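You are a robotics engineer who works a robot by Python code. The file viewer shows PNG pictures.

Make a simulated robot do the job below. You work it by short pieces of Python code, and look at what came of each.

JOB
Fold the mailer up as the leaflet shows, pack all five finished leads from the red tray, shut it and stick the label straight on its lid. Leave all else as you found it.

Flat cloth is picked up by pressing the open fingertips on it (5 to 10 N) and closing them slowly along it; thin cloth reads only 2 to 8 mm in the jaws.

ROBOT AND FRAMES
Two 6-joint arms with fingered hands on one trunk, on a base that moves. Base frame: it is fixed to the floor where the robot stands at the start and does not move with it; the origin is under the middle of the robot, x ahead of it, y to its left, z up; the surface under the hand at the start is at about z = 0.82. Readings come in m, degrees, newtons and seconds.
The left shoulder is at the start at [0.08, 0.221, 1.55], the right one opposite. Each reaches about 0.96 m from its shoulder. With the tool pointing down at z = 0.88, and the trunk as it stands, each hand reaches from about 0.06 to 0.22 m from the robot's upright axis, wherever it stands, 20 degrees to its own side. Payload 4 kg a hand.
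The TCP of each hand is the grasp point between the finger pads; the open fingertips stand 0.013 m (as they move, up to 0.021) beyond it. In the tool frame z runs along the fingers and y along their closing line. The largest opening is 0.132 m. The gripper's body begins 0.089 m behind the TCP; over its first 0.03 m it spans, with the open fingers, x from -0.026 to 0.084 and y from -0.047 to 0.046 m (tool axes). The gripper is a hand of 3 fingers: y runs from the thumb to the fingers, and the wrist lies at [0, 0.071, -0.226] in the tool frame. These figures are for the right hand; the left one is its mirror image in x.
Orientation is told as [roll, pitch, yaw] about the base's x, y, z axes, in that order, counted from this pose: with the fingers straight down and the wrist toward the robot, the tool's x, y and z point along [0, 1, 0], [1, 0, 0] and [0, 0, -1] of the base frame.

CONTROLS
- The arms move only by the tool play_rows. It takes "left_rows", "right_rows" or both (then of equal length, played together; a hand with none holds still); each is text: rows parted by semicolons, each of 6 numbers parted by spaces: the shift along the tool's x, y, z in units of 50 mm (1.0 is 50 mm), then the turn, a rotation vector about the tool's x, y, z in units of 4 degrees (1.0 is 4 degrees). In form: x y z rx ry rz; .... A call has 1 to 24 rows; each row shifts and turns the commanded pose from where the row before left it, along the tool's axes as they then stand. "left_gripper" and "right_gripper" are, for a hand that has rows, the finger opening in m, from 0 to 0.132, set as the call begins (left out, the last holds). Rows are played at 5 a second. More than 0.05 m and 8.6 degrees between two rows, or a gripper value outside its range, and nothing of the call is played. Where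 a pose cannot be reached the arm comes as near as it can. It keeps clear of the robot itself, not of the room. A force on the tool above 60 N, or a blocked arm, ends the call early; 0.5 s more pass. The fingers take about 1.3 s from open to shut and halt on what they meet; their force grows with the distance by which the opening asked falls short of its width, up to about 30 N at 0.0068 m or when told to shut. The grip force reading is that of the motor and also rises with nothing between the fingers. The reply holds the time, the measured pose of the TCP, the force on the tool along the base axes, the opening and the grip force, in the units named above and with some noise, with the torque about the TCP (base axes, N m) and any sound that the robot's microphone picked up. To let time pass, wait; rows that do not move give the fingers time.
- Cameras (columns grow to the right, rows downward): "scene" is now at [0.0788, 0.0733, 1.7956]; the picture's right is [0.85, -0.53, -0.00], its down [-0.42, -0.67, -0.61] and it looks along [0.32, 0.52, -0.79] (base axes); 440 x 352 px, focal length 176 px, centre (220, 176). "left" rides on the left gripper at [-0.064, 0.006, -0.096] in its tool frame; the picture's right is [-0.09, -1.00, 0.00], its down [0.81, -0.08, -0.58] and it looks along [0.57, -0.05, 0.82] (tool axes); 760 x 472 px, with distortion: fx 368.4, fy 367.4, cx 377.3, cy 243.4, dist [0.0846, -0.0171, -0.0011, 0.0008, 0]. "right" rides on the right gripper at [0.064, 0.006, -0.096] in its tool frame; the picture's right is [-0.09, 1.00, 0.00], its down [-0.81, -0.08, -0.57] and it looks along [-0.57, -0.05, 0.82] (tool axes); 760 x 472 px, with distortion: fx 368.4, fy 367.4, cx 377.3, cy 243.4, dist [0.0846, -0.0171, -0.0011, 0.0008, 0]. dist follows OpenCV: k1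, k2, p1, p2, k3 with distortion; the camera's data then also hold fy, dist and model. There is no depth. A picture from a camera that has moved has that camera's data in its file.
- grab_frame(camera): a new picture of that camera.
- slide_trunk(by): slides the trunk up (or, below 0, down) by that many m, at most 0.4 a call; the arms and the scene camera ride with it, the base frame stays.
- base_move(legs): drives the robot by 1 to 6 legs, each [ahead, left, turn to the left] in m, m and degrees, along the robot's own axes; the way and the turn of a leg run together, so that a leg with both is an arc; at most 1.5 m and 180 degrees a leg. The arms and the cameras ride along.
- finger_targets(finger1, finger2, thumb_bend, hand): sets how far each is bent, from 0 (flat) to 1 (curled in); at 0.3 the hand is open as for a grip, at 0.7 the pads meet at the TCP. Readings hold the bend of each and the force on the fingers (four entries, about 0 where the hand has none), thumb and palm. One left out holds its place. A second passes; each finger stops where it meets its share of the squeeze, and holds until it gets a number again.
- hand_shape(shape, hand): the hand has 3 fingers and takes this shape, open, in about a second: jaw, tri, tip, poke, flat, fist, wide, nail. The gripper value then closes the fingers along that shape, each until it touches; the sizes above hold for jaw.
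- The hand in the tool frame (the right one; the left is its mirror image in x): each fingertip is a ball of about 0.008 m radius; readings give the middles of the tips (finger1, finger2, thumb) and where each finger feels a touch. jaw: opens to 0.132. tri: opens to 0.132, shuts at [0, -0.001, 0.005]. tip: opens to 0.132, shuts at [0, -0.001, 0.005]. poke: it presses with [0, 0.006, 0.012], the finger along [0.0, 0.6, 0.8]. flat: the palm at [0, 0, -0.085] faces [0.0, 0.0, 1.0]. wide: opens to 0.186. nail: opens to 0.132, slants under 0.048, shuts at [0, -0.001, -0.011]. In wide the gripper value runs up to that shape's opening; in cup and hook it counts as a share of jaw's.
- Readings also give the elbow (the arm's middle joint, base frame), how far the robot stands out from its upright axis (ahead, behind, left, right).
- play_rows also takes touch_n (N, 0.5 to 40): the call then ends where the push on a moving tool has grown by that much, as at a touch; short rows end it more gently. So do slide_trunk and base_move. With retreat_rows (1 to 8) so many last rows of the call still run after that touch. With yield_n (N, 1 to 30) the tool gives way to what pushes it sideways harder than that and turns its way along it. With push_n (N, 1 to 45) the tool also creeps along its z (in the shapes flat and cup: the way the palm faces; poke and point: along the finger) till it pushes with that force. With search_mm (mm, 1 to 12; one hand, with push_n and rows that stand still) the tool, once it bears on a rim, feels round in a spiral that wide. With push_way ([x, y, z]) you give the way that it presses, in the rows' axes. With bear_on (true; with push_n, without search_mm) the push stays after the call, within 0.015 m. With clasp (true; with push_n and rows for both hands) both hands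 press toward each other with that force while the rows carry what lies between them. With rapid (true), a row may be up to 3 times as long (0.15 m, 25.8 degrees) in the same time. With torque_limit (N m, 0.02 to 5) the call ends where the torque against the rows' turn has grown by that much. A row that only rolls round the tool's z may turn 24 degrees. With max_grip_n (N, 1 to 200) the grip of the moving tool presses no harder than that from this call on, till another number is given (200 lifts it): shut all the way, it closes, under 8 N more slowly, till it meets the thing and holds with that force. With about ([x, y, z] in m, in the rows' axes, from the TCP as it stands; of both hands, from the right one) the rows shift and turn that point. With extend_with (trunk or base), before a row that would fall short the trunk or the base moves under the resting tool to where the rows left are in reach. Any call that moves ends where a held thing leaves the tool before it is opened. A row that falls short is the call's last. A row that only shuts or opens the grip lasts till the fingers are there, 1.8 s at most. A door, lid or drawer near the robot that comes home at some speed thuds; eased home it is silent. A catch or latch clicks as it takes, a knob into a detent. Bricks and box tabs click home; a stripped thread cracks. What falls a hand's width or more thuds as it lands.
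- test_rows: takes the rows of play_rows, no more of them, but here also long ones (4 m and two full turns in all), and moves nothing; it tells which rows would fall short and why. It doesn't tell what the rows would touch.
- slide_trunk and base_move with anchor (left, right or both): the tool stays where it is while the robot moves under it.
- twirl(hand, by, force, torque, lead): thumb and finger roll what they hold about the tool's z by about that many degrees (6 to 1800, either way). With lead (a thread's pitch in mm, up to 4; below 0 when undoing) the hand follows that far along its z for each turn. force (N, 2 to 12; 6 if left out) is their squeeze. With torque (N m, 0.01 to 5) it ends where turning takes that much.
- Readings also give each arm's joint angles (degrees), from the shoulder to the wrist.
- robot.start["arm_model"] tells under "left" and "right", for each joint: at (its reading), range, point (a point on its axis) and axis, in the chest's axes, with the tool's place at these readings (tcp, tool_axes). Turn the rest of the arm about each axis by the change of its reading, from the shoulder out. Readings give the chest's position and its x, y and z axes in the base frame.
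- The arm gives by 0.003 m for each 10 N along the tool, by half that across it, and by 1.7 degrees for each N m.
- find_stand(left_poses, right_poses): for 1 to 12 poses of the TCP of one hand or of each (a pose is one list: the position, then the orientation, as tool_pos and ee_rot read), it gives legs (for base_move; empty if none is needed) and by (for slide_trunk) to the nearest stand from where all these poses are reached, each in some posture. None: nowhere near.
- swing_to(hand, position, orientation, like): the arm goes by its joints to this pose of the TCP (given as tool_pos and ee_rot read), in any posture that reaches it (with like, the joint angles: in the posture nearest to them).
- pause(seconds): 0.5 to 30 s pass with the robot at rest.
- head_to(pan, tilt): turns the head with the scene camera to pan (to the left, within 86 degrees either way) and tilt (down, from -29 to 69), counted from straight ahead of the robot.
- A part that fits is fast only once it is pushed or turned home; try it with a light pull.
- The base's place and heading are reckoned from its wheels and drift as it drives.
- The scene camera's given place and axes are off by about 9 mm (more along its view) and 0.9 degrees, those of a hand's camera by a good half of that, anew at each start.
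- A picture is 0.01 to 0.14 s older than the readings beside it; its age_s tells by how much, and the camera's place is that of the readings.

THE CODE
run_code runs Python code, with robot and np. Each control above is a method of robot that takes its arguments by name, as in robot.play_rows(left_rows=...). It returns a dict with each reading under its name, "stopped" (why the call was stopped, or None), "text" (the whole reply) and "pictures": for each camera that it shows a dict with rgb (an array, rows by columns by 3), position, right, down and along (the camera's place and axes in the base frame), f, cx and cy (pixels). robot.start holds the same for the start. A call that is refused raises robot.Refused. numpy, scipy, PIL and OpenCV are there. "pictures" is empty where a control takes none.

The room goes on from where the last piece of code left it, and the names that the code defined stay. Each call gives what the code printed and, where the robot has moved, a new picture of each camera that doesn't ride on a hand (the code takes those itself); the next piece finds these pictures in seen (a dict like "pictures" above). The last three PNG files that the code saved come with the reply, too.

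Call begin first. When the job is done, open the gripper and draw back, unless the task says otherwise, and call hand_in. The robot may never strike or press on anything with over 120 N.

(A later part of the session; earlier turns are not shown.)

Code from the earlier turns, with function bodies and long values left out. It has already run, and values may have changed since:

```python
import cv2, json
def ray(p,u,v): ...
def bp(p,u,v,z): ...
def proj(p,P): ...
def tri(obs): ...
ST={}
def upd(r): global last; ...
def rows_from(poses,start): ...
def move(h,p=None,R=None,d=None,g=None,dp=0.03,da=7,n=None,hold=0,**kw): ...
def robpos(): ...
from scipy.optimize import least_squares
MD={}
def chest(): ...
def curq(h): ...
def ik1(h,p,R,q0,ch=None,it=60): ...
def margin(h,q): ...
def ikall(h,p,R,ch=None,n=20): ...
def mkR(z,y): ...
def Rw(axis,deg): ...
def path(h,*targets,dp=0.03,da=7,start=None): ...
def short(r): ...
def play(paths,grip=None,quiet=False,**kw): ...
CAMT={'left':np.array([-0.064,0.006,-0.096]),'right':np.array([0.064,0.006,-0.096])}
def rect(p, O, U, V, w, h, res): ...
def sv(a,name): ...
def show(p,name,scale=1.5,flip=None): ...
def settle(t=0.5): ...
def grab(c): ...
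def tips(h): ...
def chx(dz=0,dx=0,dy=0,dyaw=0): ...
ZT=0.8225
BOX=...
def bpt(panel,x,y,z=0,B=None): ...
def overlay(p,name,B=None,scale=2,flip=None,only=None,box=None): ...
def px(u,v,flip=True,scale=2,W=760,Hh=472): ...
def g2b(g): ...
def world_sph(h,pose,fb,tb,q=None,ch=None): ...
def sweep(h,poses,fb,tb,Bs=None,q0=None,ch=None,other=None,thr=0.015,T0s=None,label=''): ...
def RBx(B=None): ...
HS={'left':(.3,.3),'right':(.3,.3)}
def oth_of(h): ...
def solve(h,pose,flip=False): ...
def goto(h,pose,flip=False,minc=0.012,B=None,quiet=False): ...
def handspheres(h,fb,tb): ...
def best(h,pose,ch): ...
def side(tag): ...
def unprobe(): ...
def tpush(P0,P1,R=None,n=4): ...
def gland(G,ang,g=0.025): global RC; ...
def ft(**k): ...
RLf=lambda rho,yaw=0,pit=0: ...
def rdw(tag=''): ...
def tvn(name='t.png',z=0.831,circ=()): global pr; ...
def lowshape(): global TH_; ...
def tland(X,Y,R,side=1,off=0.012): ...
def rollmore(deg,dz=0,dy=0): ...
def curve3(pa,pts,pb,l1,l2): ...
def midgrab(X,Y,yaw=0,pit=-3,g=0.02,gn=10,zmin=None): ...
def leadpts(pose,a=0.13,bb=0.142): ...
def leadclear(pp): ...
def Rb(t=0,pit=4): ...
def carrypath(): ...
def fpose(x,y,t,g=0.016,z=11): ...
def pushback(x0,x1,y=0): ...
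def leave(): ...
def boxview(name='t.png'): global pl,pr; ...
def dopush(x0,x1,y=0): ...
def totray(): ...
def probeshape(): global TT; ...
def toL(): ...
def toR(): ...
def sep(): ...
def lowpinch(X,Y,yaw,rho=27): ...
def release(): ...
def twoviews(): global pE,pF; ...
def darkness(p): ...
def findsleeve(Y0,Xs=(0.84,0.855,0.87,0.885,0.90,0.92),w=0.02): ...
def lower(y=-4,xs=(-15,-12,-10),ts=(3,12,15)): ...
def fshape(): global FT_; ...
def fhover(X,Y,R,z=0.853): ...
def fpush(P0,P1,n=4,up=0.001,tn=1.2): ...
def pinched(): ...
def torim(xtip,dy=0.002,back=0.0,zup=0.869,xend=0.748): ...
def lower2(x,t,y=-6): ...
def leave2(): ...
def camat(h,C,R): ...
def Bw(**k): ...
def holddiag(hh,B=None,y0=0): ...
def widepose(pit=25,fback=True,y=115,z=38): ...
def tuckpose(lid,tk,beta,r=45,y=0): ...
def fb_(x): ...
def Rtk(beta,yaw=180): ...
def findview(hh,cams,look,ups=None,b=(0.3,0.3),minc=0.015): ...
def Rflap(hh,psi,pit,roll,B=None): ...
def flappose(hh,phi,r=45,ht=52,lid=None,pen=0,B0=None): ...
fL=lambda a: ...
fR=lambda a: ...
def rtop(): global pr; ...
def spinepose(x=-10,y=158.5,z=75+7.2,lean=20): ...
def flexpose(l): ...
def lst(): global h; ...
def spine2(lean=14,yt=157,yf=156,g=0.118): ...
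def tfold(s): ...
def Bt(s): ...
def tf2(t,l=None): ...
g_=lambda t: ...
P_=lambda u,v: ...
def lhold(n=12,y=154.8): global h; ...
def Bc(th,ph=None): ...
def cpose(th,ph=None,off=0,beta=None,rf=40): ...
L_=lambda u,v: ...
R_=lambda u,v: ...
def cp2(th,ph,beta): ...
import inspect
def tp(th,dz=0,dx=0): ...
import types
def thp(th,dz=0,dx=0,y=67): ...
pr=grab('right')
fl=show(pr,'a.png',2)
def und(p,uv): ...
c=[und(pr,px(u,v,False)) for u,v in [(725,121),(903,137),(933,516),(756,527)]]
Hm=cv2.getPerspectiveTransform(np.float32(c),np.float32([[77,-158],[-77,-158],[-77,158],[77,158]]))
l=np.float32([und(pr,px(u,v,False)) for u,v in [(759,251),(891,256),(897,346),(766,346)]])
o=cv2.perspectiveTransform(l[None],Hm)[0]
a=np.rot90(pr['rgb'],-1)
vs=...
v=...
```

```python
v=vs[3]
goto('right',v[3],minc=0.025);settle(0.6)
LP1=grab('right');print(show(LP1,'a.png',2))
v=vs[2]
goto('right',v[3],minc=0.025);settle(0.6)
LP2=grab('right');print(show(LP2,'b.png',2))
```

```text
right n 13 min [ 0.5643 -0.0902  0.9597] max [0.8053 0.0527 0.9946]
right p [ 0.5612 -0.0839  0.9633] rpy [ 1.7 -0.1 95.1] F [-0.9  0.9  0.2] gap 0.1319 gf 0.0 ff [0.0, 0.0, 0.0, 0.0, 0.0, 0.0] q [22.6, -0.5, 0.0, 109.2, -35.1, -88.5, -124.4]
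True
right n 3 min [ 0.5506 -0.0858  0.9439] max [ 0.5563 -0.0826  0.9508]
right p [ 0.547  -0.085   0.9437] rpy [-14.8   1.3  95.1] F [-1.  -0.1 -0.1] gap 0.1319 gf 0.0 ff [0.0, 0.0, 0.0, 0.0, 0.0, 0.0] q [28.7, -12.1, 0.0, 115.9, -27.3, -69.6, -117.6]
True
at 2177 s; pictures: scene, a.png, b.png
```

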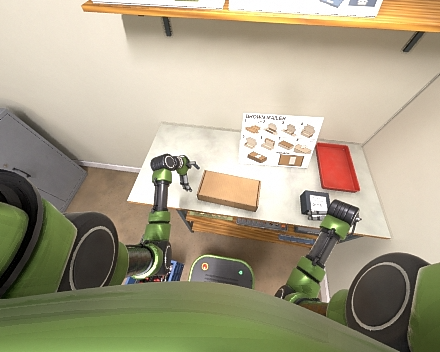

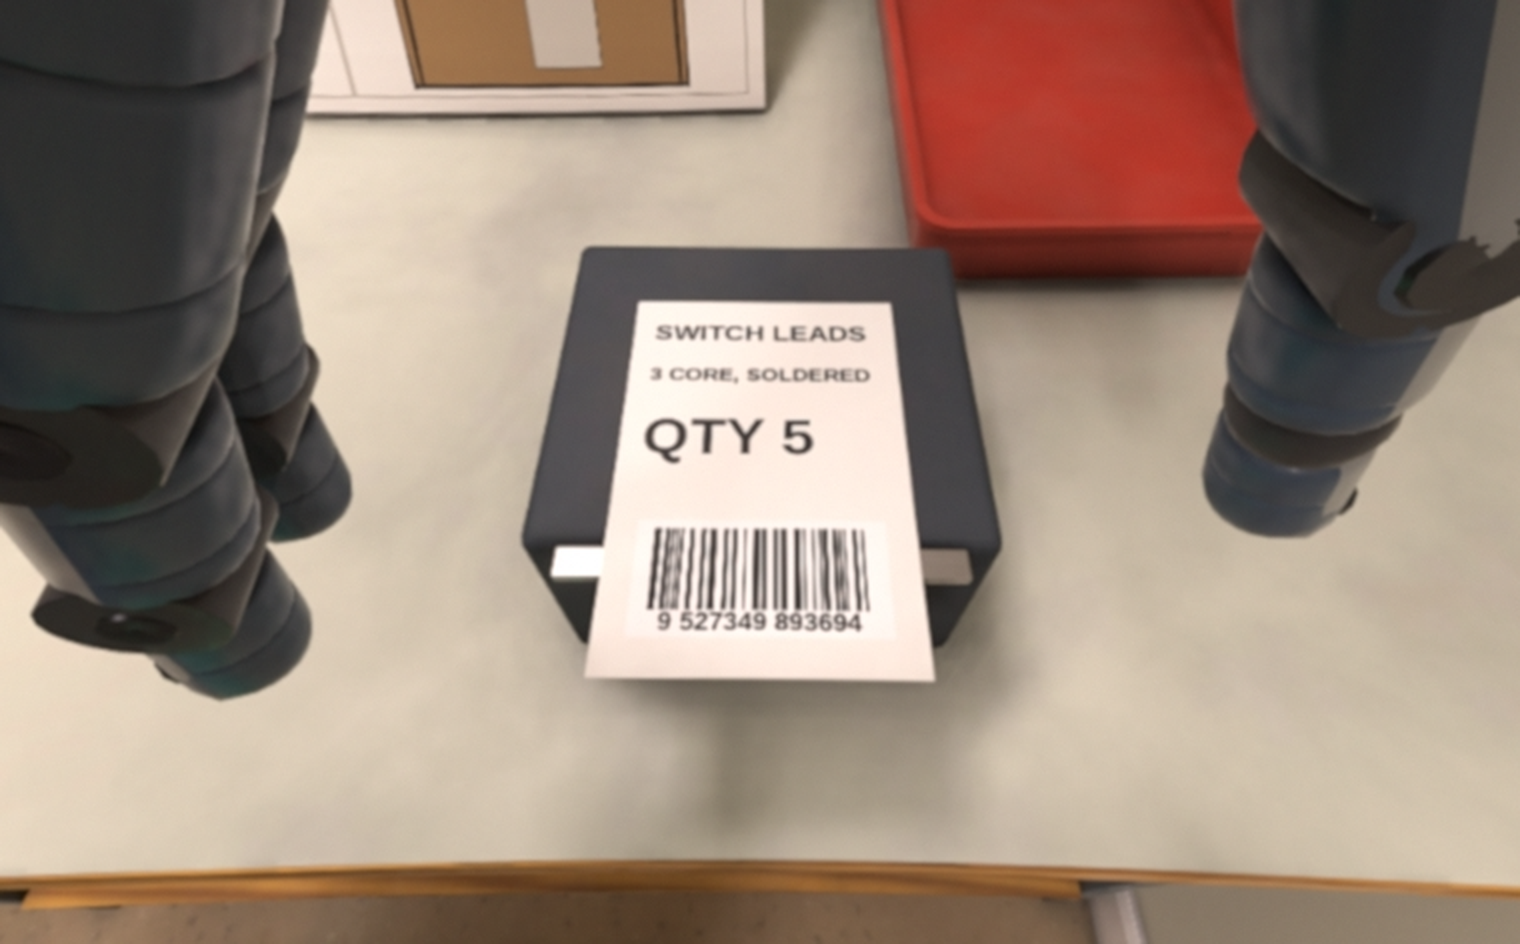

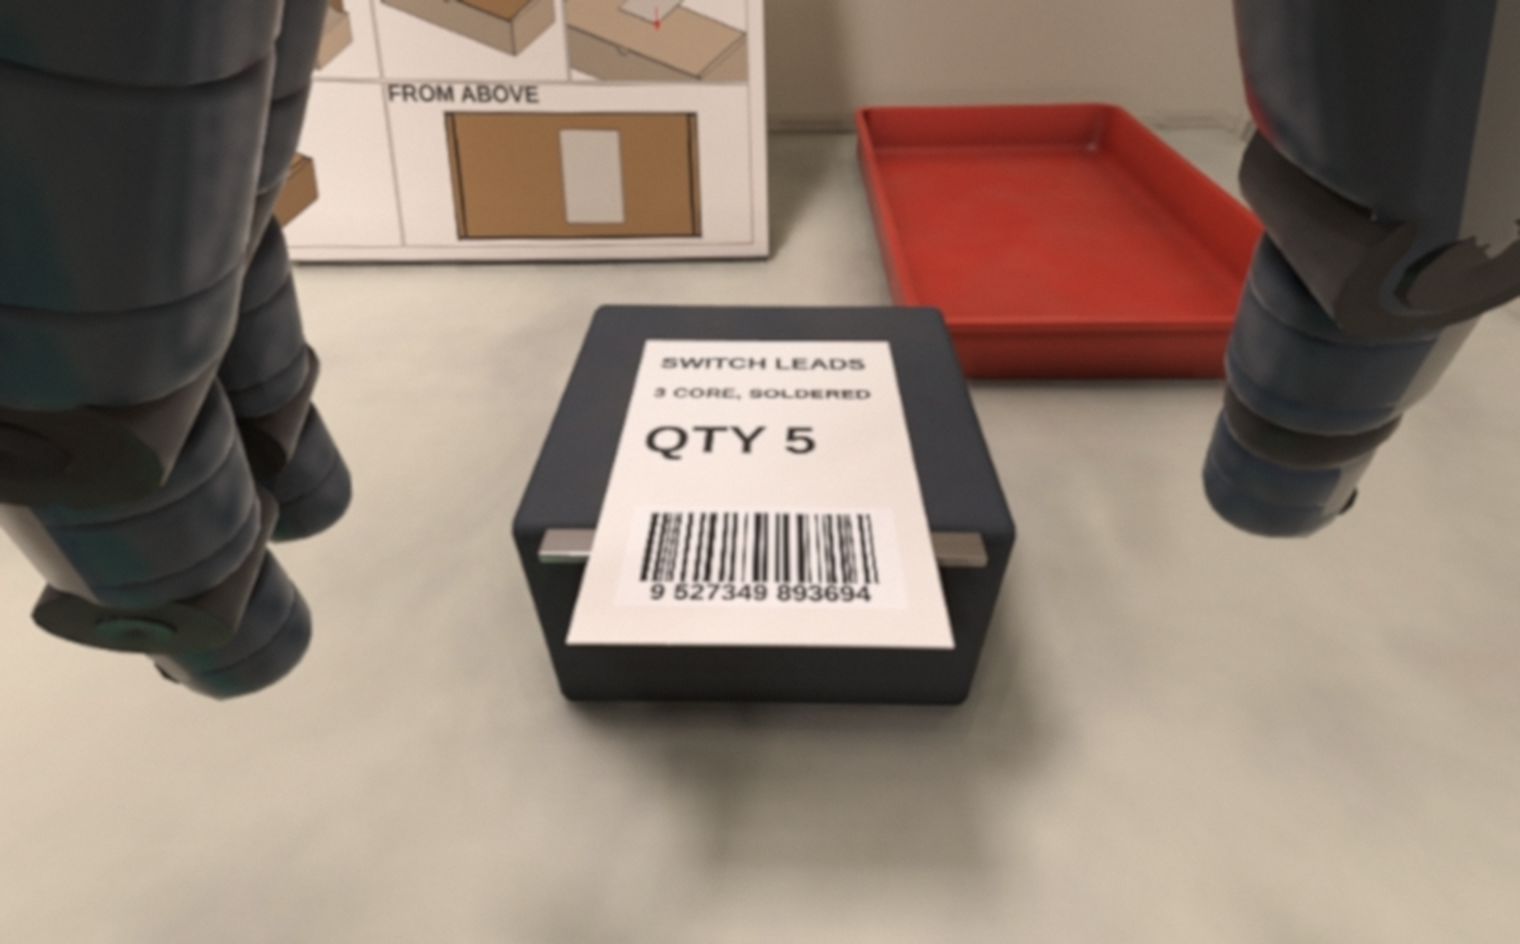

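```python
c1={'FL':(639,301),'FR':(891,303),'NR':(935,681),'NL':(585,677),'barL':(551,576),'barR':(972,583),'dL':(524,545),'dR':(1001,550)}
c2={'FL':(646,340),'FR':(889,342),'NR':(955,647),'NL':(566,643),'barL':(539,557),'barR':(987,562),'dL':(513,528),'dR':(1015,533)}
for k in c1:
    P,e=tri([(LP1,*px(*c1[k])),(LP2,*px(*c2[k]))]);print(k,P,e,bp(LP1,*px(*c1[k]),0.896),bp(LP2,*px(*c2[k]),0.896))
print(robpos())
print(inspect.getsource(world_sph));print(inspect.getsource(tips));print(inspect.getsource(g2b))
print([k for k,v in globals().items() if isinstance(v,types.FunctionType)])
```

```text
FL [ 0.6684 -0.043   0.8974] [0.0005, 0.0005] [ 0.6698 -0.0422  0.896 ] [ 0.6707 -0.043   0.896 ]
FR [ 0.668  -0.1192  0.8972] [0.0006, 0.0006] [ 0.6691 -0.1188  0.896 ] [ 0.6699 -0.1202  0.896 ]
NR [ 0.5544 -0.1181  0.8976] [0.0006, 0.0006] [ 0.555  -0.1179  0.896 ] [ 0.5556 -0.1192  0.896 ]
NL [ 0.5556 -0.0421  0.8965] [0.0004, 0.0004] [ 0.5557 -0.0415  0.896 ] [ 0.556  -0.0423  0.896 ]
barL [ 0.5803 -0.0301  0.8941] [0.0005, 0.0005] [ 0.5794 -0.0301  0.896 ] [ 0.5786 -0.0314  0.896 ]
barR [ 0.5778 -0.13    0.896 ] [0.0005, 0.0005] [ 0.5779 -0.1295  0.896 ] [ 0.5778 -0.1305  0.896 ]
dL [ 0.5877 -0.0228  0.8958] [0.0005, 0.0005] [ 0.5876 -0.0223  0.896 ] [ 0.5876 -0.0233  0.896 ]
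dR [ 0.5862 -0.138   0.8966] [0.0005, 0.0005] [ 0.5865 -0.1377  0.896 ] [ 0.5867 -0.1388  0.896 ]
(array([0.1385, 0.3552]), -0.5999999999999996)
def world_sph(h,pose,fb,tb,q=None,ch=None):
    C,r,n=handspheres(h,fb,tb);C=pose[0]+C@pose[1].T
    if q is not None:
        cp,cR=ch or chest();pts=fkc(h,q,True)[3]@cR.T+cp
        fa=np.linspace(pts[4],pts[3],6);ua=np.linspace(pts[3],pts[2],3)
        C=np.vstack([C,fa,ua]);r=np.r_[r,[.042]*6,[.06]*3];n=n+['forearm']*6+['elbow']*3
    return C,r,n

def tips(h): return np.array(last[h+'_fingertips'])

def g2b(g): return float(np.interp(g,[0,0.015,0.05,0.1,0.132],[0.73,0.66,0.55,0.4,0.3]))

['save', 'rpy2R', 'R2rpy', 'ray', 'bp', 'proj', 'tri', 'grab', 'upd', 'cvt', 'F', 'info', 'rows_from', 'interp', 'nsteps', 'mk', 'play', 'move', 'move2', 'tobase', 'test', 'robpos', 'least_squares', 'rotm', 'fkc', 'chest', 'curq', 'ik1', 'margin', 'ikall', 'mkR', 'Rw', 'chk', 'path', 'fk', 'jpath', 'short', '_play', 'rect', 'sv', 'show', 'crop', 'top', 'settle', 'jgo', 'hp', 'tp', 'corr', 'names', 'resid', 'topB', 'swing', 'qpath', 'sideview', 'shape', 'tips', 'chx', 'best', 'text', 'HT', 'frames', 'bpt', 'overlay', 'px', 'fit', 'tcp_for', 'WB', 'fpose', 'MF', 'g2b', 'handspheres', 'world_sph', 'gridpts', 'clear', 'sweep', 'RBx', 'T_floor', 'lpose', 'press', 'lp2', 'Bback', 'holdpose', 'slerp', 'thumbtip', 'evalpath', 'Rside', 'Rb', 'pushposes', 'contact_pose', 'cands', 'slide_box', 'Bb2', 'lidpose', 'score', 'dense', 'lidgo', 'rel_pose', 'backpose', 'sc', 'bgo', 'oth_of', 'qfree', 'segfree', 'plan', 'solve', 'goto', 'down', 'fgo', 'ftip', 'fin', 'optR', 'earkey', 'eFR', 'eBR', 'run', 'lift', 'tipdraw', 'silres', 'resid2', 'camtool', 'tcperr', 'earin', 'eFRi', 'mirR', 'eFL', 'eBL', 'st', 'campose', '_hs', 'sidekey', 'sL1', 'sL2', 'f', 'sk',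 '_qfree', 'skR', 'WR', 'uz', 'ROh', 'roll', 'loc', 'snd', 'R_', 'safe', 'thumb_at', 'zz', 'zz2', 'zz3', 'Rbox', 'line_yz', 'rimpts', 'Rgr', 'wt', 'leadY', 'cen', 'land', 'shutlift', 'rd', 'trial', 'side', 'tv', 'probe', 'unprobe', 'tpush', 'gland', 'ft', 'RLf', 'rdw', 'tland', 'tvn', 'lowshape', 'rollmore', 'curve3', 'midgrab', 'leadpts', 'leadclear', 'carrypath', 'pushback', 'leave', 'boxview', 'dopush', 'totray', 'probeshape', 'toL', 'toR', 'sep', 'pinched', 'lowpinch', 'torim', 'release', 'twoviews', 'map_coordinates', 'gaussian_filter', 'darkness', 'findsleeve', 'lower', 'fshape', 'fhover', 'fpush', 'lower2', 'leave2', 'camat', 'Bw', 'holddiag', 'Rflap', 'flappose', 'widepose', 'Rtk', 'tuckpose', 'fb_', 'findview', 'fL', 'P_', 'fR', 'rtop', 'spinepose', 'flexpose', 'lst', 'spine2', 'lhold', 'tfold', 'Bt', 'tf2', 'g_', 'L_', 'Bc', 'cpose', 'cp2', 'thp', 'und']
at 2177 s; pictures: none, as the robot has not moved
```

```python
C,rr,nn=handspheres('right',0.70,0.70)
for c_,r_,n_ in zip(C,rr,nn):
    if c_[0]>-0.001: print(n_,(c_*1000).round(1),round(r_*1000,1))
def Rlab(pit,yaw=0,up=1): return Rw([0,0,1],yaw)@Rw([0,1,0],pit)@mkR([1,0,0],[0,0,up])
for up in (1,-1):
  for nm,P,pit,yaw in [('disp',[0.566,-0.080,0.897],0,0),('box',bpt('floor',-45,-21,110),15,-4),('box',bpt('floor',-45,-21,120),30,-4)]:
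    s=ikall('right',np.array(P),Rlab(pit,yaw,up))
    print(up,nm,pit,[(x.round(0).astype(int).tolist(),round(margin('right',x))) for x in s])
print(MD['right']['rng'])
```

```text
f_prox [ 12.  33. -95.] 11.5
f_prox [ 12.   35.4 -84.8] 11.5
f_prox [ 12.   37.7 -74.5] 11.5
f_prox [ 12.   40.1 -64.3] 11.5
f_prox [ 12.   42.5 -54.1] 11.5
f_prox [ 12.   44.9 -43.9] 11.5
f_mid [ 12.   44.9 -43.9] 10.5
f_mid [ 12.   40.9 -35.6] 10.5
f_mid [ 12.   36.9 -27.4] 10.5
f_mid [ 12.   33.  -19.2] 10.5
f_mid [ 12.  29. -11.] 10.5
f_tip [ 12.  29. -11.] 9.0
f_tip [12.  21.6 -6. ] 8.7
f_tip [12.  14.1 -1.1] 8.3
f_tip [12.   6.7  3.9] 8.0
t_prox [  0. -30. -90.] 12.0
t_prox [  0.  -32.  -80.4] 12.0
t_prox [  0.  -34.  -70.9] 12.0
t_prox [  0.  -36.  -61.4] 12.0
t_prox [  0.  -38.  -51.8] 12.0
t_prox [  0.  -40.  -42.2] 12.0
t_mid [  0.  -40.  -42.2] 10.5
t_mid [  0.  -34.8 -35.4] 10.1
t_mid [  0.  -29.6 -28.5] 9.8
t_mid [  0.  -24.4 -21.6] 9.4
t_mid [  0.  -19.3 -14.8] 9.0
t_tip [  0.  -19.3 -14.8] 8.5
t_tip [  0.  -15.1  -9. ] 8.3
t_tip [  0.  -10.9  -3.2] 8.2
t_tip [ 0.  -6.7  2.5] 8.0
palm [   0.  -20. -114.] 29.0
palm [   0.    -6.7 -114. ] 29.0
palm [   0.     6.7 -114. ] 29.0
palm [   0.   20. -114.] 29.0
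neck [   0.    0. -140.] 32.0
neck [   0.   13. -156.] 35.0
neck [   0.   26. -172.] 38.0
wrist [   0.   26. -172.] 40.0
wrist [   0.    48.5 -199. ] 49.0
wrist [   0.   71. -226.] 58.0
cam [  66.    6. -100.] 13.0
cam [  72.    6. -110.] 13.0
cam [  78.    6. -120.] 13.0
cam [  70.    0. -115.] 8.0
cam [  56.7  -10.  -118.3] 8.0
cam [  43.3  -20.  -121.7] 8.0
cam [  30.  -30. -125.] 8.0
1 disp 0 [([59, -16, 86, 54, -54, -87], 48), ([59, -16, 86, -126, 54, 93], 38)]
1 box 15 [([-52, -10, 97, -30, -68, 62], 47), ([-52, -10, 97, 150, 68, -118], 14)]
1 box 30 [([-46, -7, 104, -15, -84, 49], 31)]
-1 disp 0 [([59, 4, 34, -43, 105, -147], 10), ([59, 4, 34, 137, -106, 33], 9)]
-1 box 15 [([-58, -5, 68, -126, -79, -52], 36), ([-58, -5, 68, 54, 79, 128], 36)]
-1 box 30 [([-57, -10, 86, -109, -64, -69], 50), ([-57, -10, 86, 71, 64, 111], 50)]
[[-107.  107.]
 [ -66.  124.]
 [   2.  147.]
 [-164.  164.]
 [-115.  115.]
 [-172.  172.]]
at 2177 s; pictures: none, as the robot has not moved
```

```python
for b_ in (0.73,0.70,0.68,0.66,0.62,0.55):
    C,rr,nn=handspheres('right',b_,b_);i=[k for k,x in enumerate(nn) if x=='f_tip'][-1];j=[k for k,x in enumerate(nn) if x=='t_tip'][-1];print(b_,(C[i]*1000).round(1),(C[j]*1000).round(1))
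G0=(np.array([0.5618,-0.0803,0.897]),Rlab(0,-0.4))
PRE=(np.array([0.515,-0.0803,0.897]),Rlab(0,-0.4))
UP=(np.array([0.555,-0.0803,0.96]),Rlab(0,-0.4))
MID=(np.array([0.62,0.134,0.99]),Rlab(20,-2))
HOV=(bpt('floor',-45,-21,140),Rlab(20,-4.15))
PL=(bpt('floor',-45,-21,112),Rlab(20,-4.15))
q0=solve('right',PRE);print(q0,curq('right'))
pp=path('right',G0,start=PRE,dp=0.01);q=sweep('right',pp,0.66,0.66,BOX,q0=q0,thr=0.03)
pp=path('right',UP,MID,HOV,PL,start=G0);q=sweep('right',pp,0.7,0.7,BOX,q0=q,thr=0.03,other=oth_of('left') if False else oth_of('right'))
qq=q0
for ps_ in pp:
    qq,e=ik1('right',*ps_,qq);print(qq.round(0),round(e,4))
print(last['text'][-900:])
```

```text
0.73 [-12.    0.5   3. ] [ 0.  -0.5  1.4]
0.7 [-12.    6.7   3.9] [ 0.  -6.7  2.5]
0.68 [-12.   10.9   4.4] [  0.  -10.8   3.2]
0.66 [-12.  15.   5.] [  0. -15.   4.]
0.62 [-12.   21.5   5. ] [  0.  -21.9   4. ]
0.55 [-12.  33.   5.] [  0. -34.   4.]
[ 70.1849 -18.8393  88.2361  54.593  -62.1401 -94.4501] [  28.8  -12.1  115.7  -27.3  -69.5 -117.6]
 right q [68, -18, 88, 55, -60, -93] -> [60, -16, 86, 54, -54, -87] margin 39 minq2 -18 bad [] | t_mid/disp 0@4, t_tip/disp 0@4, f_tip/disp 7@4, t_prox/table 21@4, t_mid/table 22@4, f_mid/disp 27@4, t_prox/disp 27@4
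 right q [60, -18, 91, 52, -57, -84] -> [-50, -10, 100, -25, -73, 57] margin 26 minq2 -30 bad [] | t_tip/disp 0@0, t_mid/disp 2@0, t_mid/front 12@19, t_mid/tuck 14@19, t_mid/lid 14@19, t_prox/front 15@19, t_tip/lid 18@19, t_prox/tuck 18@19, t_prox/lid 18@19, t_tip/tuck 19@19, t_tip/front 20@19, f_tip/disp 20@0, t_prox/disp 28@0
[ 60. -18.  91.  52. -57. -84.] 0.0001
[ 61. -19.  96.  51. -59. -81.] 0.0
[ 61. -20. 100.  49. -62. -79.] 0.0
[ 55. -23. 105.  45. -59. -71.] 0.0
[ 48. -26. 109.  39. -56. -62.] 0.0
[ 40. -28. 112.  32. -54. -52.] 0.0
[ 31. -29. 115.  24. -53. -39.] 0.0001
[ 22. -30. 118.  16. -54. -26.] 0.0
[ 13. -29. 119.   8. -56. -14.] 0.0
[  4. -28. 121.   2. -61.  -4.] 0.0001
[ -3. -26. 121.  -3. -66.   5.] 0.0001
[-11. -25. 121.  -7. -66.  14.] 0.0
[-18. -24. 119. -11. -67.  22.] 0.0
[-25. -23. 118. -14. -69.  29.] 0.0
[-31. -21. 116. -17. -70.  36.] 0.0
[-37. -19. 114. -20. -72.  42.] 0.0
[-42. -16. 111. -22. -74.  47.] 0.0
[-46. -13. 108. -23. -76.  51.] 0.0
[-50. -10. 105. -24. -77.  55.] 0.0
[-50. -10. 100. -25. -73.  57.] 0.0
 [11.6, 0.1, 0.0, 100.4, 29.5, -66.0, 162.4]
left_elbow: [0.0924, 0.6314, 1.114]
right_tool_pos: [0.549, 0.068, 0.9438]
right_ee_rot: [-14.9, 1.3, 111.1]
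right_ft_force: [-0.9, 0.5, -0.6]
right_mean force: [-0.62, -0.41, -0.23]
right_moment: [-0.05, 0.0, 0.04]
right_finger_gap: 0.1319
right_gripper_force: 0.1
right_shape: jaw
right_bend: [0.3, 0.3, 0.28]
right_finger forces: [0.0, 0.0, 0.0, 0.1, 0.0, 0.1]
right_fingertips: [[0.0125, 0.0736, 0.0047], [-0.0114, 0.0746, 0.0045], [-0.0002, -0.0747, 0.0036]]
right_joint angles: [28.8, -12.1, 0.0, 115.7, -27.3, -69.5, -117.6]
right_elbow: [0.1319, 0.1932, 1.1159]
trunk travel left (down, up): [-0.744, 0.096]
robot x, y, heading: [0.0359, 0.3796, 15.3]
stands out: [0.601, 0.29, 0.358, 0.522]
chest position: [0.0404, 0.3795, 1.491]
chest axes: [[0.9648, 0.263, -0.0015], [-0.263, 0.9648, 0.0001], [0.0015, 0.0003, 1.0]]
head pan, tilt: [7.9, 60.0]
at 2177 s; pictures: none, as the robot has not moved
```

```python
def Rpin(yaw,tilt=0): return RBx(BOX)@Rw([0,1,0],-tilt)@Rw([0,0,1],yaw)@mkR([0,0,-1],[1,0,0])
cp_,cR_=chest()
for dx,dy,dz in [(0,0,0),(-0.05,-0.08,0),(-0.08,-0.10,0),(-0.08,-0.10,-0.05),(-0.12,-0.10,-0.08),(-0.05,-0.08,0.05)]:
    ch=(cp_+[dx,dy,dz],cR_)
    b0=best('right',PRE,ch)
    print((dx,dy,dz))
    if b0 is None: print('no');continue
    q=sweep('right',path('right',G0,UP,MID,HOV,PL,start=PRE),0.7,0.7,None,q0=b0[0],ch=ch,thr=0.0)
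    for yaw in (90,-90,0,180):
        b1=best('left',(bpt('floor',52,-21,85),Rpin(yaw,10)),ch);print('   left',yaw,None if b1 is None else (b1[0].round(0).tolist(),round(b1[1])),'camx',(Rpin(yaw,10)@CAMT['left']).round(3))
```

```text
(0, 0, 0)
 right q [65, -18, 87, 55, -58, -91] -> [-50, -10, 100, -25, -73, 57] margin 26 minq2 -30 bad [] | f_tip/disp -1@1, t_tip/disp 0@1
   left 90 ([-17.0, 15.0, 80.0, 37.0, -77.0, 98.0], 38) camx [0.047 0.003 0.106]
   left -90 ([-33.0, 24.0, 67.0, -40.0, -102.0, -62.0], 13) camx [-0.08  -0.     0.083]
   left 0 None camx [-0.015 -0.063  0.096]
   left 180 ([-29.0, 8.0, 87.0, -25.0, -51.0, -147.0], 25) camx [-0.018  0.065  0.093]
(-0.05, -0.08, 0)
 right q [41, -22, 91, 53, -39, -75] -> [-52, 5, 84, -26, -73, 60] margin 32 minq2 -27 bad [] | f_tip/disp -1@1, t_tip/disp 0@1
   left 90 ([-7.0, 20.0, 73.0, 40.0, -82.0, 88.0], 33) camx [0.047 0.003 0.106]
   left -90 ([-22.0, 25.0, 65.0, -41.0, -95.0, -69.0], 20) camx [-0.08  -0.     0.083]
   left 0 None camx [-0.015 -0.063  0.096]
   left 180 ([-17.0, 10.0, 84.0, -14.0, -46.0, -162.0], 10) camx [-0.018  0.065  0.093]
(-0.08, -0.1, 0)
 right q [31, -21, 90, 48, -33, -64] -> [-51, 10, 77, -25, -71, 59] margin 36 minq2 -23 bad [] | f_tip/disp -1@1, t_tip/disp 0@1
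   left 90 ([-4.0, 25.0, 65.0, 40.0, -82.0, 84.0], 33) camx [0.047 0.003 0.106]
   left -90 ([-19.0, 29.0, 59.0, -41.0, -91.0, -70.0], 24) camx [-0.08  -0.     0.083]
   left 0 ([-11.0, 42.0, 39.0, 4.0, -110.0, 8.0], 5) camx [-0.015 -0.063  0.096]
   left 180 ([-13.0, 14.0, 79.0, -11.0, -44.0, -166.0], 6) camx [-0.018  0.065  0.093]
(-0.08, -0.1, -0.05)
no
(-0.12, -0.1, -0.08)
 right q [26, -20, 103, 31, -41, -43] -> [-47, 14, 86, -23, -81, 50] margin 28 minq2 -20 bad [] | f_tip/disp -1@1, t_tip/disp 0@1
   left 90 ([-4.0, 32.0, 67.0, 40.0, -89.0, 90.0], 26) camx [0.047 0.003 0.106]
   left -90 ([-18.0, 35.0, 61.0, -41.0, -97.0, -77.0], 18) camx [-0.08  -0.     0.083]
   left 0 None camx [-0.015 -0.063  0.096]
   left 180 ([-12.0, 21.0, 83.0, -8.0, -54.0, -170.0], 2) camx [-0.018  0.065  0.093]
(-0.05, -0.08, 0.05)
 right q [41, -18, 78, 62, -35, -87] -> [-52, 6, 74, -27, -65, 64] margin 41 minq2 -25 bad [] | f_tip/disp -1@1, t_tip/disp 0@1
   left 90 ([-7.0, 21.0, 63.0, 41.0, -75.0, 82.0], 40) camx [0.047 0.003 0.106]
   left -90 ([-22.0, 27.0, 54.0, -41.0, -88.0, -63.0], 27) camx [-0.08  -0.     0.083]
   left 0 ([-14.0, 39.0, 34.0, 5.0, -103.0, 10.0], 12) camx [-0.015 -0.063  0.096]
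   left 180 ([-17.0, 11.0, 75.0, -16.0, -38.0, -158.0], 14) camx [-0.018  0.065  0.093]
at 2177 s; pictures: none, as the robot has not moved
```

```python
r=play({'left':path('left',(ST['left'][0]+[0.04,0.0,0.10],ST['left'][1])),'right':path('right',(ST['right'][0]+[0.05,0.03,0.06],ST['right'][1]))})
r=upd(robot.base_move(legs=[[-0.08,-0.10,0]]));short(r);print(robpos(),chest()[0],ST['left'][0],ST['right'][0])
```

```text
left p [0.7044 0.5656 1.0283] rpy [ 17.9   1.6 170.9] F [-0.2  0.3  1.2] gap 0.1187 gf 0.1 ff [0.0, 0.0, 0.0, 0.0, 0.0, 0.0] q [10.5, 8.8, 0.0, 107.1, 26.6, -79.2, 170.9]
right p [ 0.5951 -0.0548  1.0019] rpy [-14.9   1.3  95.2] F [-0.1 -0.3 -0.1] gap 0.1319 gf 0.1 ff [0.1, 0.1, 0.0, 0.0, 0.0, 0.0] q [20.0, -5.2, 0.0, 119.1, -30.8, -82.5, -115.2]
(array([0.0594, 0.2552]), -0.5999999999999996) [0.0636 0.2564 1.4916] [0.6238 0.4682 1.0269] [ 0.5153 -0.1529  1.0008]
at 2181 s; pictures: scene
```

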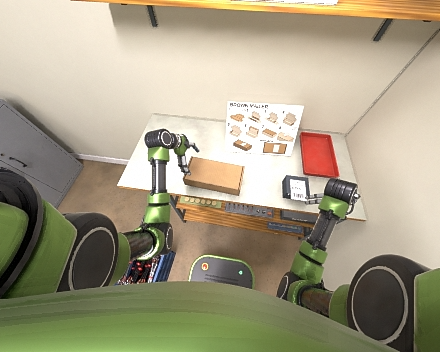

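```python
h='left'
LV=(bpt('floor',45,-21,210),Rpin(90,5))
r=move(h,d=[0,0,0.01],g=0.132,quiet=True);HS['left']=(0.3,0.3)
goto('left',LV,minc=0.025);settle(0.6)
BP1=grab('left');fl=overlay(BP1,'a.png',BOX,only=['lid','front','pL','pR','back'],scale=2);print(fl)
```

```text
left n 13 min [0.6264 0.352  1.0238] max [0.7046 0.4617 1.0342]
left p [0.7008 0.353  1.0337] rpy [-5.1 -0.1 85.5] F [-1.   0.4 -0.7] gap 0.1315 gf 0.0 ff [0.1, 0.1, 0.0, 0.0, 0.1, 0.0] q [-4.8, 28.1, 0.0, 81.9, 40.7, -100.9, 100.3]
True
at 2186 s; pictures: scene, a.png
```

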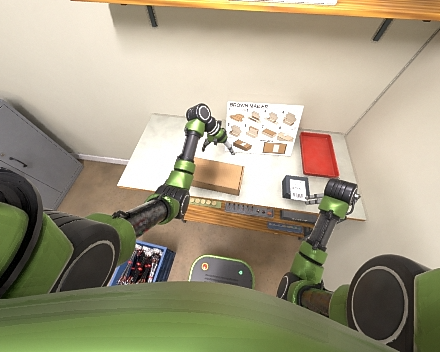

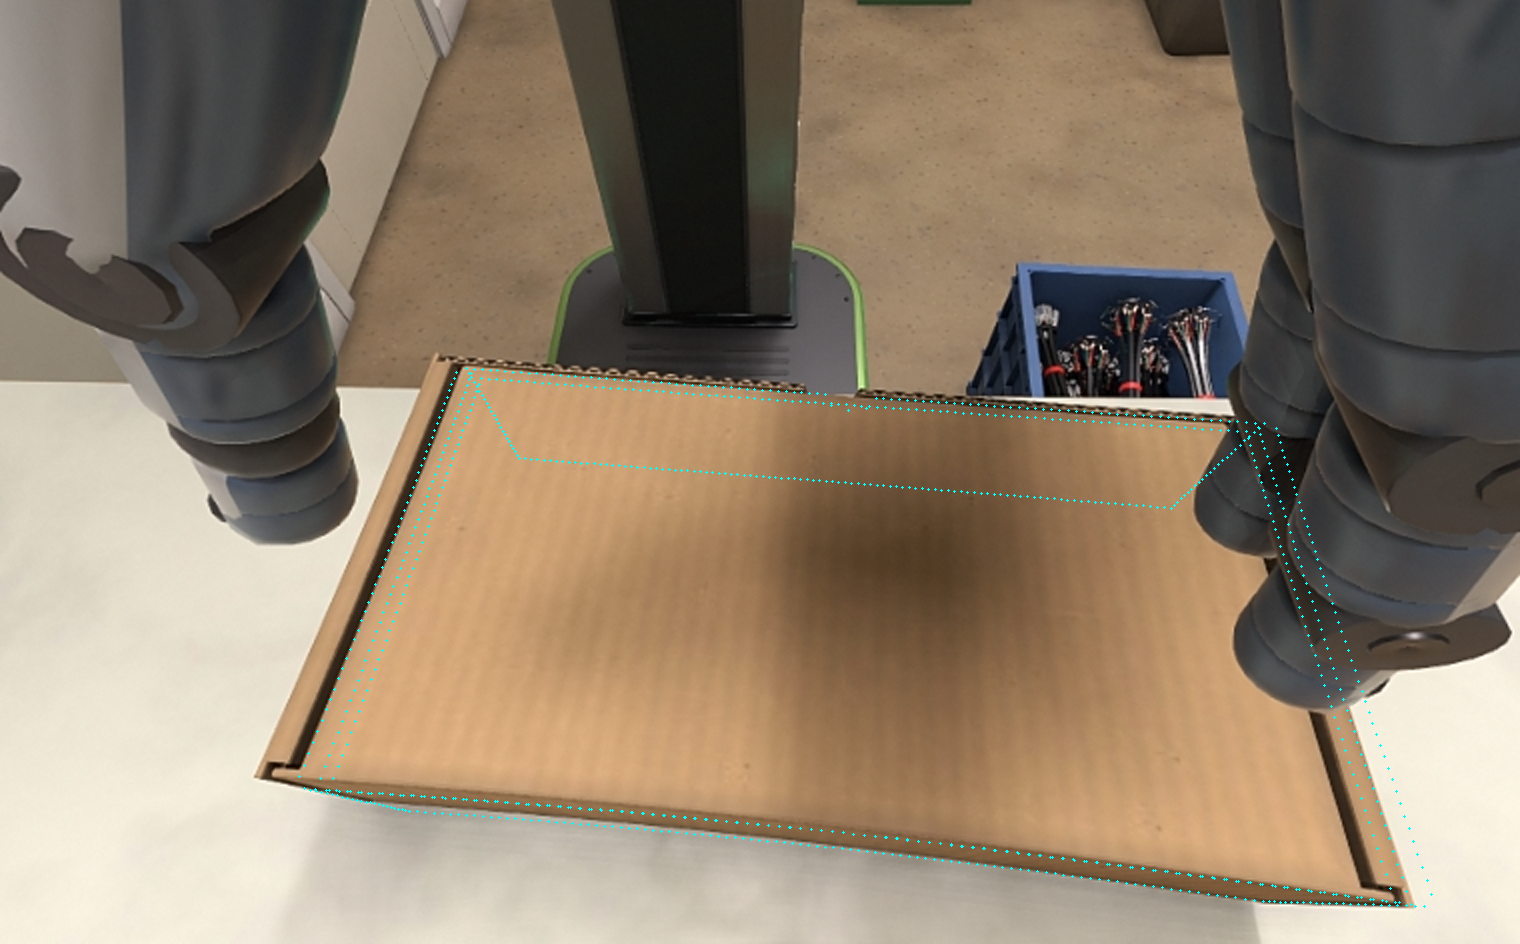

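```python
def fitbox(p,obs,B=None,z=73.5):
    B=dict(B or BOX)
    def res(v):
        T=Rw([0,0,1],v[2]);r=[]
        for (x,y),uv in obs: r+=list(proj(p,np.array([v[0]/1000,v[1]/1000,ZT+(z+v[3])/1000])+T@[x/1000,y/1000,0])[0]-uv)
        return np.r_[r,v[3]*0.3]
    s=least_squares(res,[B['x']*1000,B['y']*1000,B['a'],0]);print(s.x.round(2),s.fun.round(1));return s.x
v=fitbox(BP1,[((78,-158),px(255,777)),((78,158),px(1413,906)),((-78,-158),px(438,354)),((-78,0),px(832,388))])
BOX.update(x=v[0]/1000,y=v[1]/1000,a=v[2])
def lidview(p,z=74.5,x0=-100,x1=100,y0=-175,y1=175,res=0.25,mark=True):
    Rb_=RBx(BOX);O=bpt('floor',x1,y1,z-0.8)
    a=np.ascontiguousarray(rect(p,O,-Rb_[:,1],-Rb_[:,0],(y1-y0)/1000,(x1-x0)/1000,res/1000))
    uv=lambda x,y:(int(round((y1-y)/res)),int(round((x1-x)/res)))
    if mark:
        cv2.rectangle(a,uv(78,158),uv(-78,-158),(0,255,255),1);cv2.rectangle(a,uv(57,17),uv(-57,-59),(255,0,0),1)
    return a
sv(lidview(BP1),'a.png')
```

```text
[654.29 367.74  -4.59   2.35] [-1.2 -1.2  0.8 -0.9  0.4  0.7  0.   2.2  0.7]
at 2186 s; pictures: a.png
```

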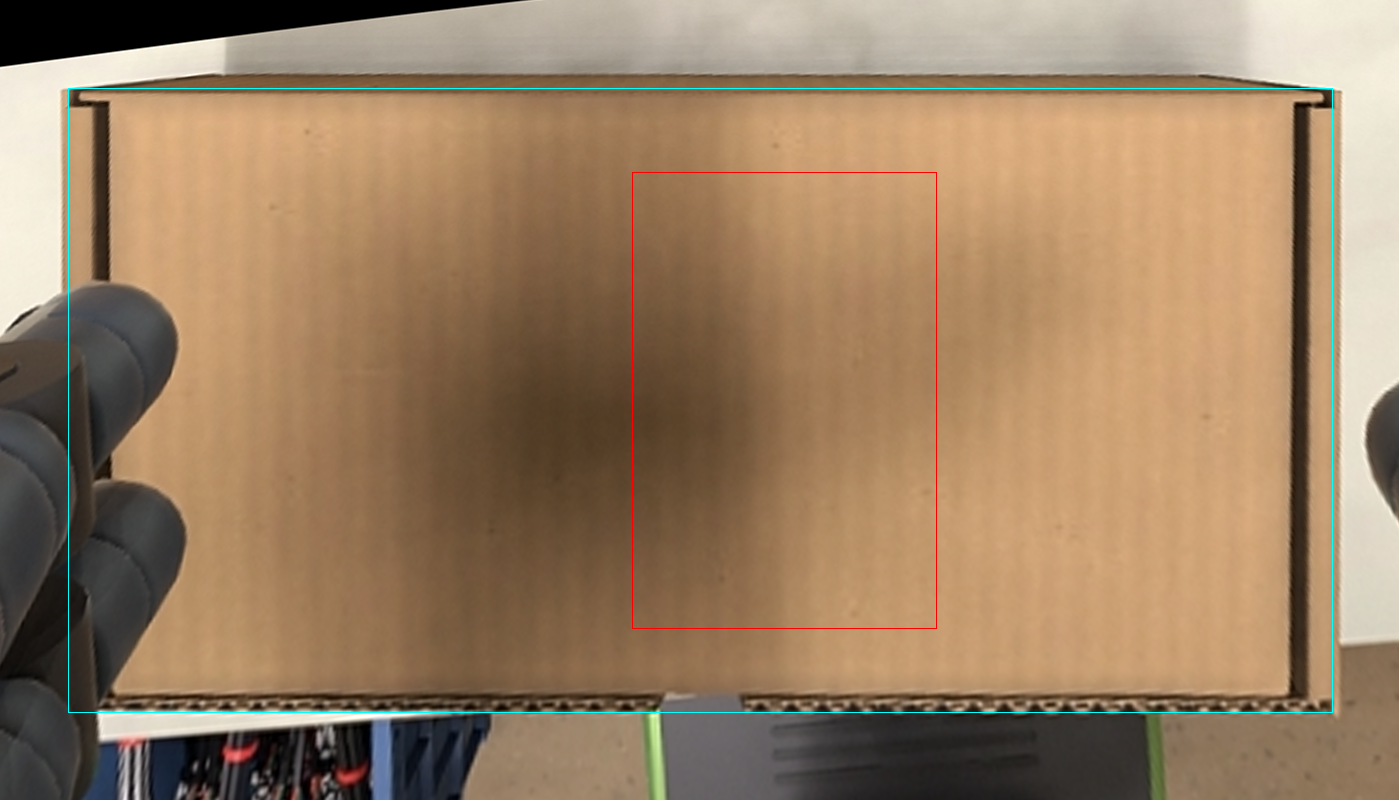

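```python
h='right'
r=move(h,d=[-0.01,0,0.0],g=0.06,quiet=True);HS['right']=(0.52,0.52)
PRE1=(np.array([0.52,-0.087,0.975]),Rlab(10,-0.4))
goto('right',PRE1,minc=0.025);settle(0.6)
LP3=grab('right');print(show(LP3,'a.png',2))
```

```text
right n 16 min [ 0.5111 -0.1415  0.9653] max [ 0.5378 -0.0739  0.9893]
!! right hand out of reach, approached as far as the arm can: row 15 (row 15: the arm would meet the robot's body; short by 0.005 m and 7.0 degrees)
!! right hand out of reach, approached as far as the arm can: row 1 (row 1: the arm would meet the robot's body; short by 0.006 m and 7.0 degrees)
right p [ 0.5298 -0.0789  0.9762] rpy [-35.4 -72.6  43. ] F [ 0.4 -0.   0. ] gap 0.0596 gf 0.0 ff [0.0, 0.0, 0.1, 0.0, 0.1, 0.0] q [32.3, -24.0, 0.0, 114.5, 19.5, -58.6, -50.4]
True
at 2192 s; pictures: scene, a.png
```

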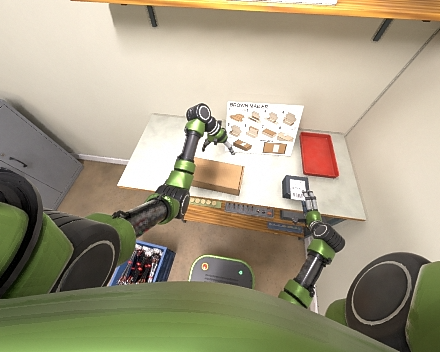

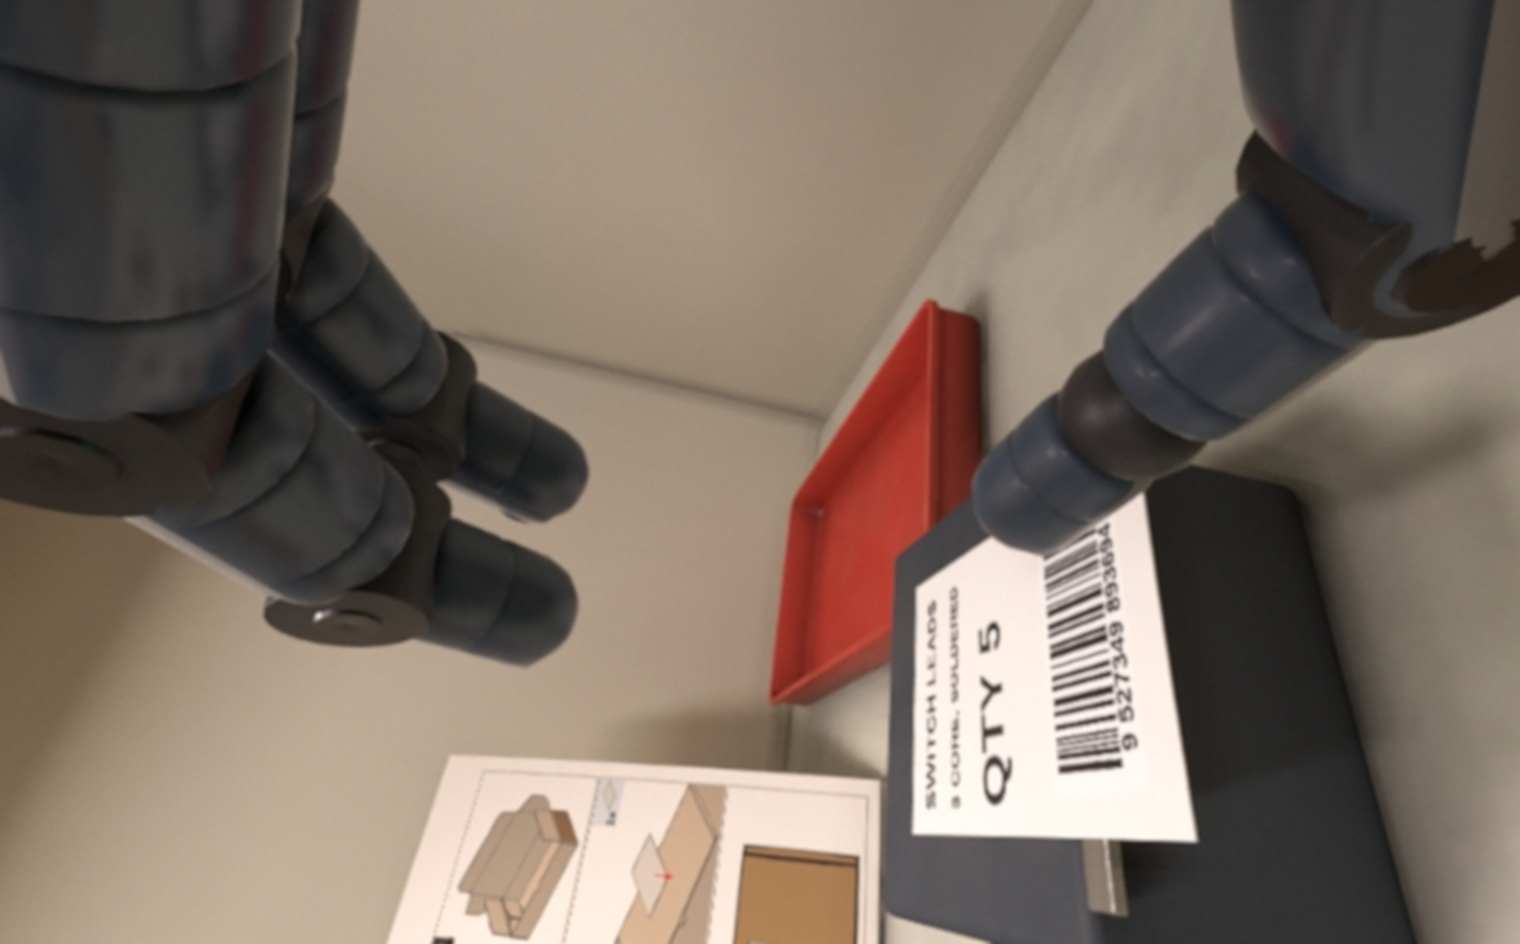

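```python
for k,uv in {'FL':(913,834),'FR':(917,587),'NL':(1197,841)}.items(): print(k,bp(LP3,*px(*uv),0.897))
YL=-0.087
G0=(np.array([0.5618,YL,0.897]),Rlab(0,-0.4));PRE=(np.array([0.53,YL,0.897]),Rlab(0,-0.4));UP=(np.array([0.558,YL,0.93]),Rlab(0,-0.4))
UP2=(np.array([0.62,YL+0.05,0.97]),Rlab(10,-0.4))
MID=(np.array([0.64,0.134,0.99]),Rlab(20,-2));HOV=(bpt('floor',-45,-21,140),Rlab(20,BOX['a']));PL=(bpt('floor',-45,-21,112),Rlab(20,BOX['a']))
qq=curq('right')
for ps_ in [PRE,G0,UP,UP2,MID,HOV,PL]:
    qq,e=ik1('right',*ps_,qq);print(qq.round(0),round(e,4))
def trows(h,poses):
    rows=rows_from(poses,ST[h]);r=robot.test_rows(**{h+'_rows':'; '.join(rows)});print(r['text'][:900])
trows('right',[PRE,G0,UP,UP2,MID,HOV,PL])
```

```text
FL [ 0.6659 -0.0443  0.897 ]
FR [ 0.6654 -0.1201  0.897 ]
NL [ 0.5521 -0.0439  0.897 ]
[ 35. -21.  90.  50. -35. -68.] 0.0
[ 30. -17.  87.  46. -32. -62.] 0.0
[ 31. -20.  95.  41. -37. -56.] 0.0
[ 13. -15. 105.  11. -51. -18.] 0.0
[-20.  -7. 107. -11. -72.  22.] 0.0
[-50.   9.  84. -25. -76.  57.] 0.0
[-50.   9.  79. -25. -71.  59.] 0.0
right hand would fall short: row 1 (row 1: the arm would meet the robot's body; short by 0.079 m and 19.0 degrees; another posture of the arm reaches the last pose; with extend_with the robot looks for a place from which the rows are in reach)
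right fingertips at the last pose, as now bent (base frame): [[0.506, 0.521, 0.971], [0.51, 0.497, 0.971], [0.481, 0.504, 0.899]]
at 2192 s; pictures: scene
```

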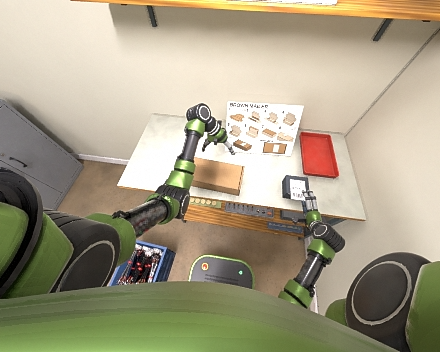

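```python
for dx,dy,dz in [(0,0,0.05),(-0.03,0,0.0),(-0.03,0,0.04),(0,-0.04,0.04),(0,0.04,0.04)]:
    ch=chx(dz,dx,dy);qq=curq('right');out=[]
    for ps_ in [PRE,G0,UP,UP2,MID,HOV,PL]:
        qq,e=ik1('right',*ps_,qq,ch);out.append(qq[[0,1,2,4]].round(0).astype(int).tolist())
    b1=best('left',(bpt('floor',52,-21,85),Rpin(90,10)),ch)
    print((dx,dy,dz),out,b1[0].round(0))
```

```text
(0, 0, 0.05) [[35, -17, 77, -30], [30, -13, 74, -27], [31, -17, 83, -31], [13, -14, 95, -43], [-19, -7, 98, -63], [-50, 10, 75, -68], [-50, 11, 68, -63]] [ -6.  27.  54.  42. -74.  79.]
(-0.03, 0, 0.0) [[30, -18, 87, -33], [27, -14, 84, -31], [27, -16, 92, -35], [12, -11, 101, -51], [-18, -3, 102, -71], [-47, 12, 80, -74], [-47, 12, 75, -69]] [ -5.  31.  56.  41. -79.  82.]
(-0.03, 0, 0.04) [[30, -14, 77, -28], [27, -10, 74, -26], [27, -14, 83, -30], [12, -10, 93, -45], [-18, -3, 96, -65], [-47, 13, 72, -67], [-47, 14, 66, -63]] [ -5.  33.  45.  42. -73.  77.]
(0, -0.04, 0.04) [[24, -21, 82, -23], [21, -17, 79, -21], [21, -20, 88, -25], [5, -15, 98, -43], [-26, -5, 98, -66], [-53, 15, 69, -69], [-53, 16, 63, -64]] [ -1.  25.  58.  41. -79.  77.]
(0, 0.04, 0.04) [[43, -14, 77, -37], [38, -11, 74, -34], [38, -14, 83, -38], [21, -12, 95, -47], [-13, -9, 102, -64], [-47, 5, 83, -69], [-46, 6, 77, -65]] [-10.  27.  55.  41. -72.  83.]
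at 2192 s; pictures: none, as the robot has not moved
```

```python
r=upd(robot.slide_trunk(by=0.03));short(r)
r=upd(robot.base_move(legs=[[-0.03,0,0]]));short(r);print(robpos(),chest()[0],ST['left'][0],ST['right'][0])
h='right'
r=move(h,[0.53,-0.083,0.99],Rlab(10,-0.4),dp=0.01)
YL=-0.082
G0=(np.array([0.559,YL,0.897]),Rlab(0,-0.4));PRE=(np.array([0.525,YL,0.897]),Rlab(0,-0.4));UP=(np.array([0.555,YL,0.93]),Rlab(0,-0.4))
trows('right',[(np.array([0.52,YL,0.96]),Rlab(5,-0.4)),PRE,G0,UP,UP2,MID,HOV,PL])
```

```text
(array([0.027 , 0.2534]), -0.40000000000000036) [0.032  0.2542 1.5205] [0.6698 0.352  1.0626] [ 0.5001 -0.0787  1.0054]
right p [ 0.5297 -0.0821  0.9886] rpy [ -1.2 -80.1   0.8] F [ 0.7 -0.2 -0.8] gap 0.0596 gf 0.1 ff [0.0, 0.0, 0.1, 0.0, 0.0, 0.0] q [27.7, -21.1, 0.0, 107.7, 22.4, -52.0, -36.4]
every row is in reach
right fingertips at the last pose, as now bent (base frame): [[0.504, 0.519, 0.972], [0.509, 0.495, 0.972], [0.48, 0.502, 0.9]]
at 2196 s; pictures: scene
```

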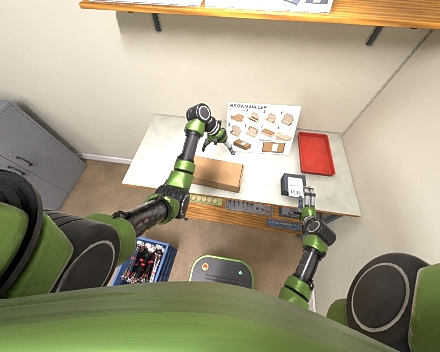

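```python
h='right'
r=move(h,[0.522,YL,0.955],Rlab(3,-0.4),g=0.024,dp=0.012,hold=3,max_grip_n=8);HS['right']=(0.63,0.63)
LP4=grab('right');print(show(LP4,'a.png',2))
r=move(h,*PRE,dp=0.012,hold=3)
LP5=grab('right');print(show(LP5,'b.png',2));print(tips(h))
```

```text
right p [ 0.5216 -0.0826  0.9576] rpy [  5.7 -86.8  -6.5] F [-0.6  0.4  0.2] gap 0.0258 gf 0.1 ff [0.1, 0.1, 0.0, 0.0, 0.1, 0.1] q [30.2, -21.2, 0.0, 97.9, 35.4, -39.5, -50.0]
False
right p [ 0.526  -0.0819  0.8959] rpy [-60.7 -89.8  60.3] F [0.3 0.1 0.4] gap 0.0258 gf 0.1 ff [0.0, 0.1, 0.0, 0.0, 0.0, 0.0] q [30.0, -16.4, 0.0, 80.9, 52.7, -28.9, -69.5]
False
[[ 0.0121  0.0206  0.0051]
 [-0.0121  0.02    0.005 ]
 [-0.0001 -0.0213  0.0036]]
at 2199 s; pictures: scene, a.png, b.png
```

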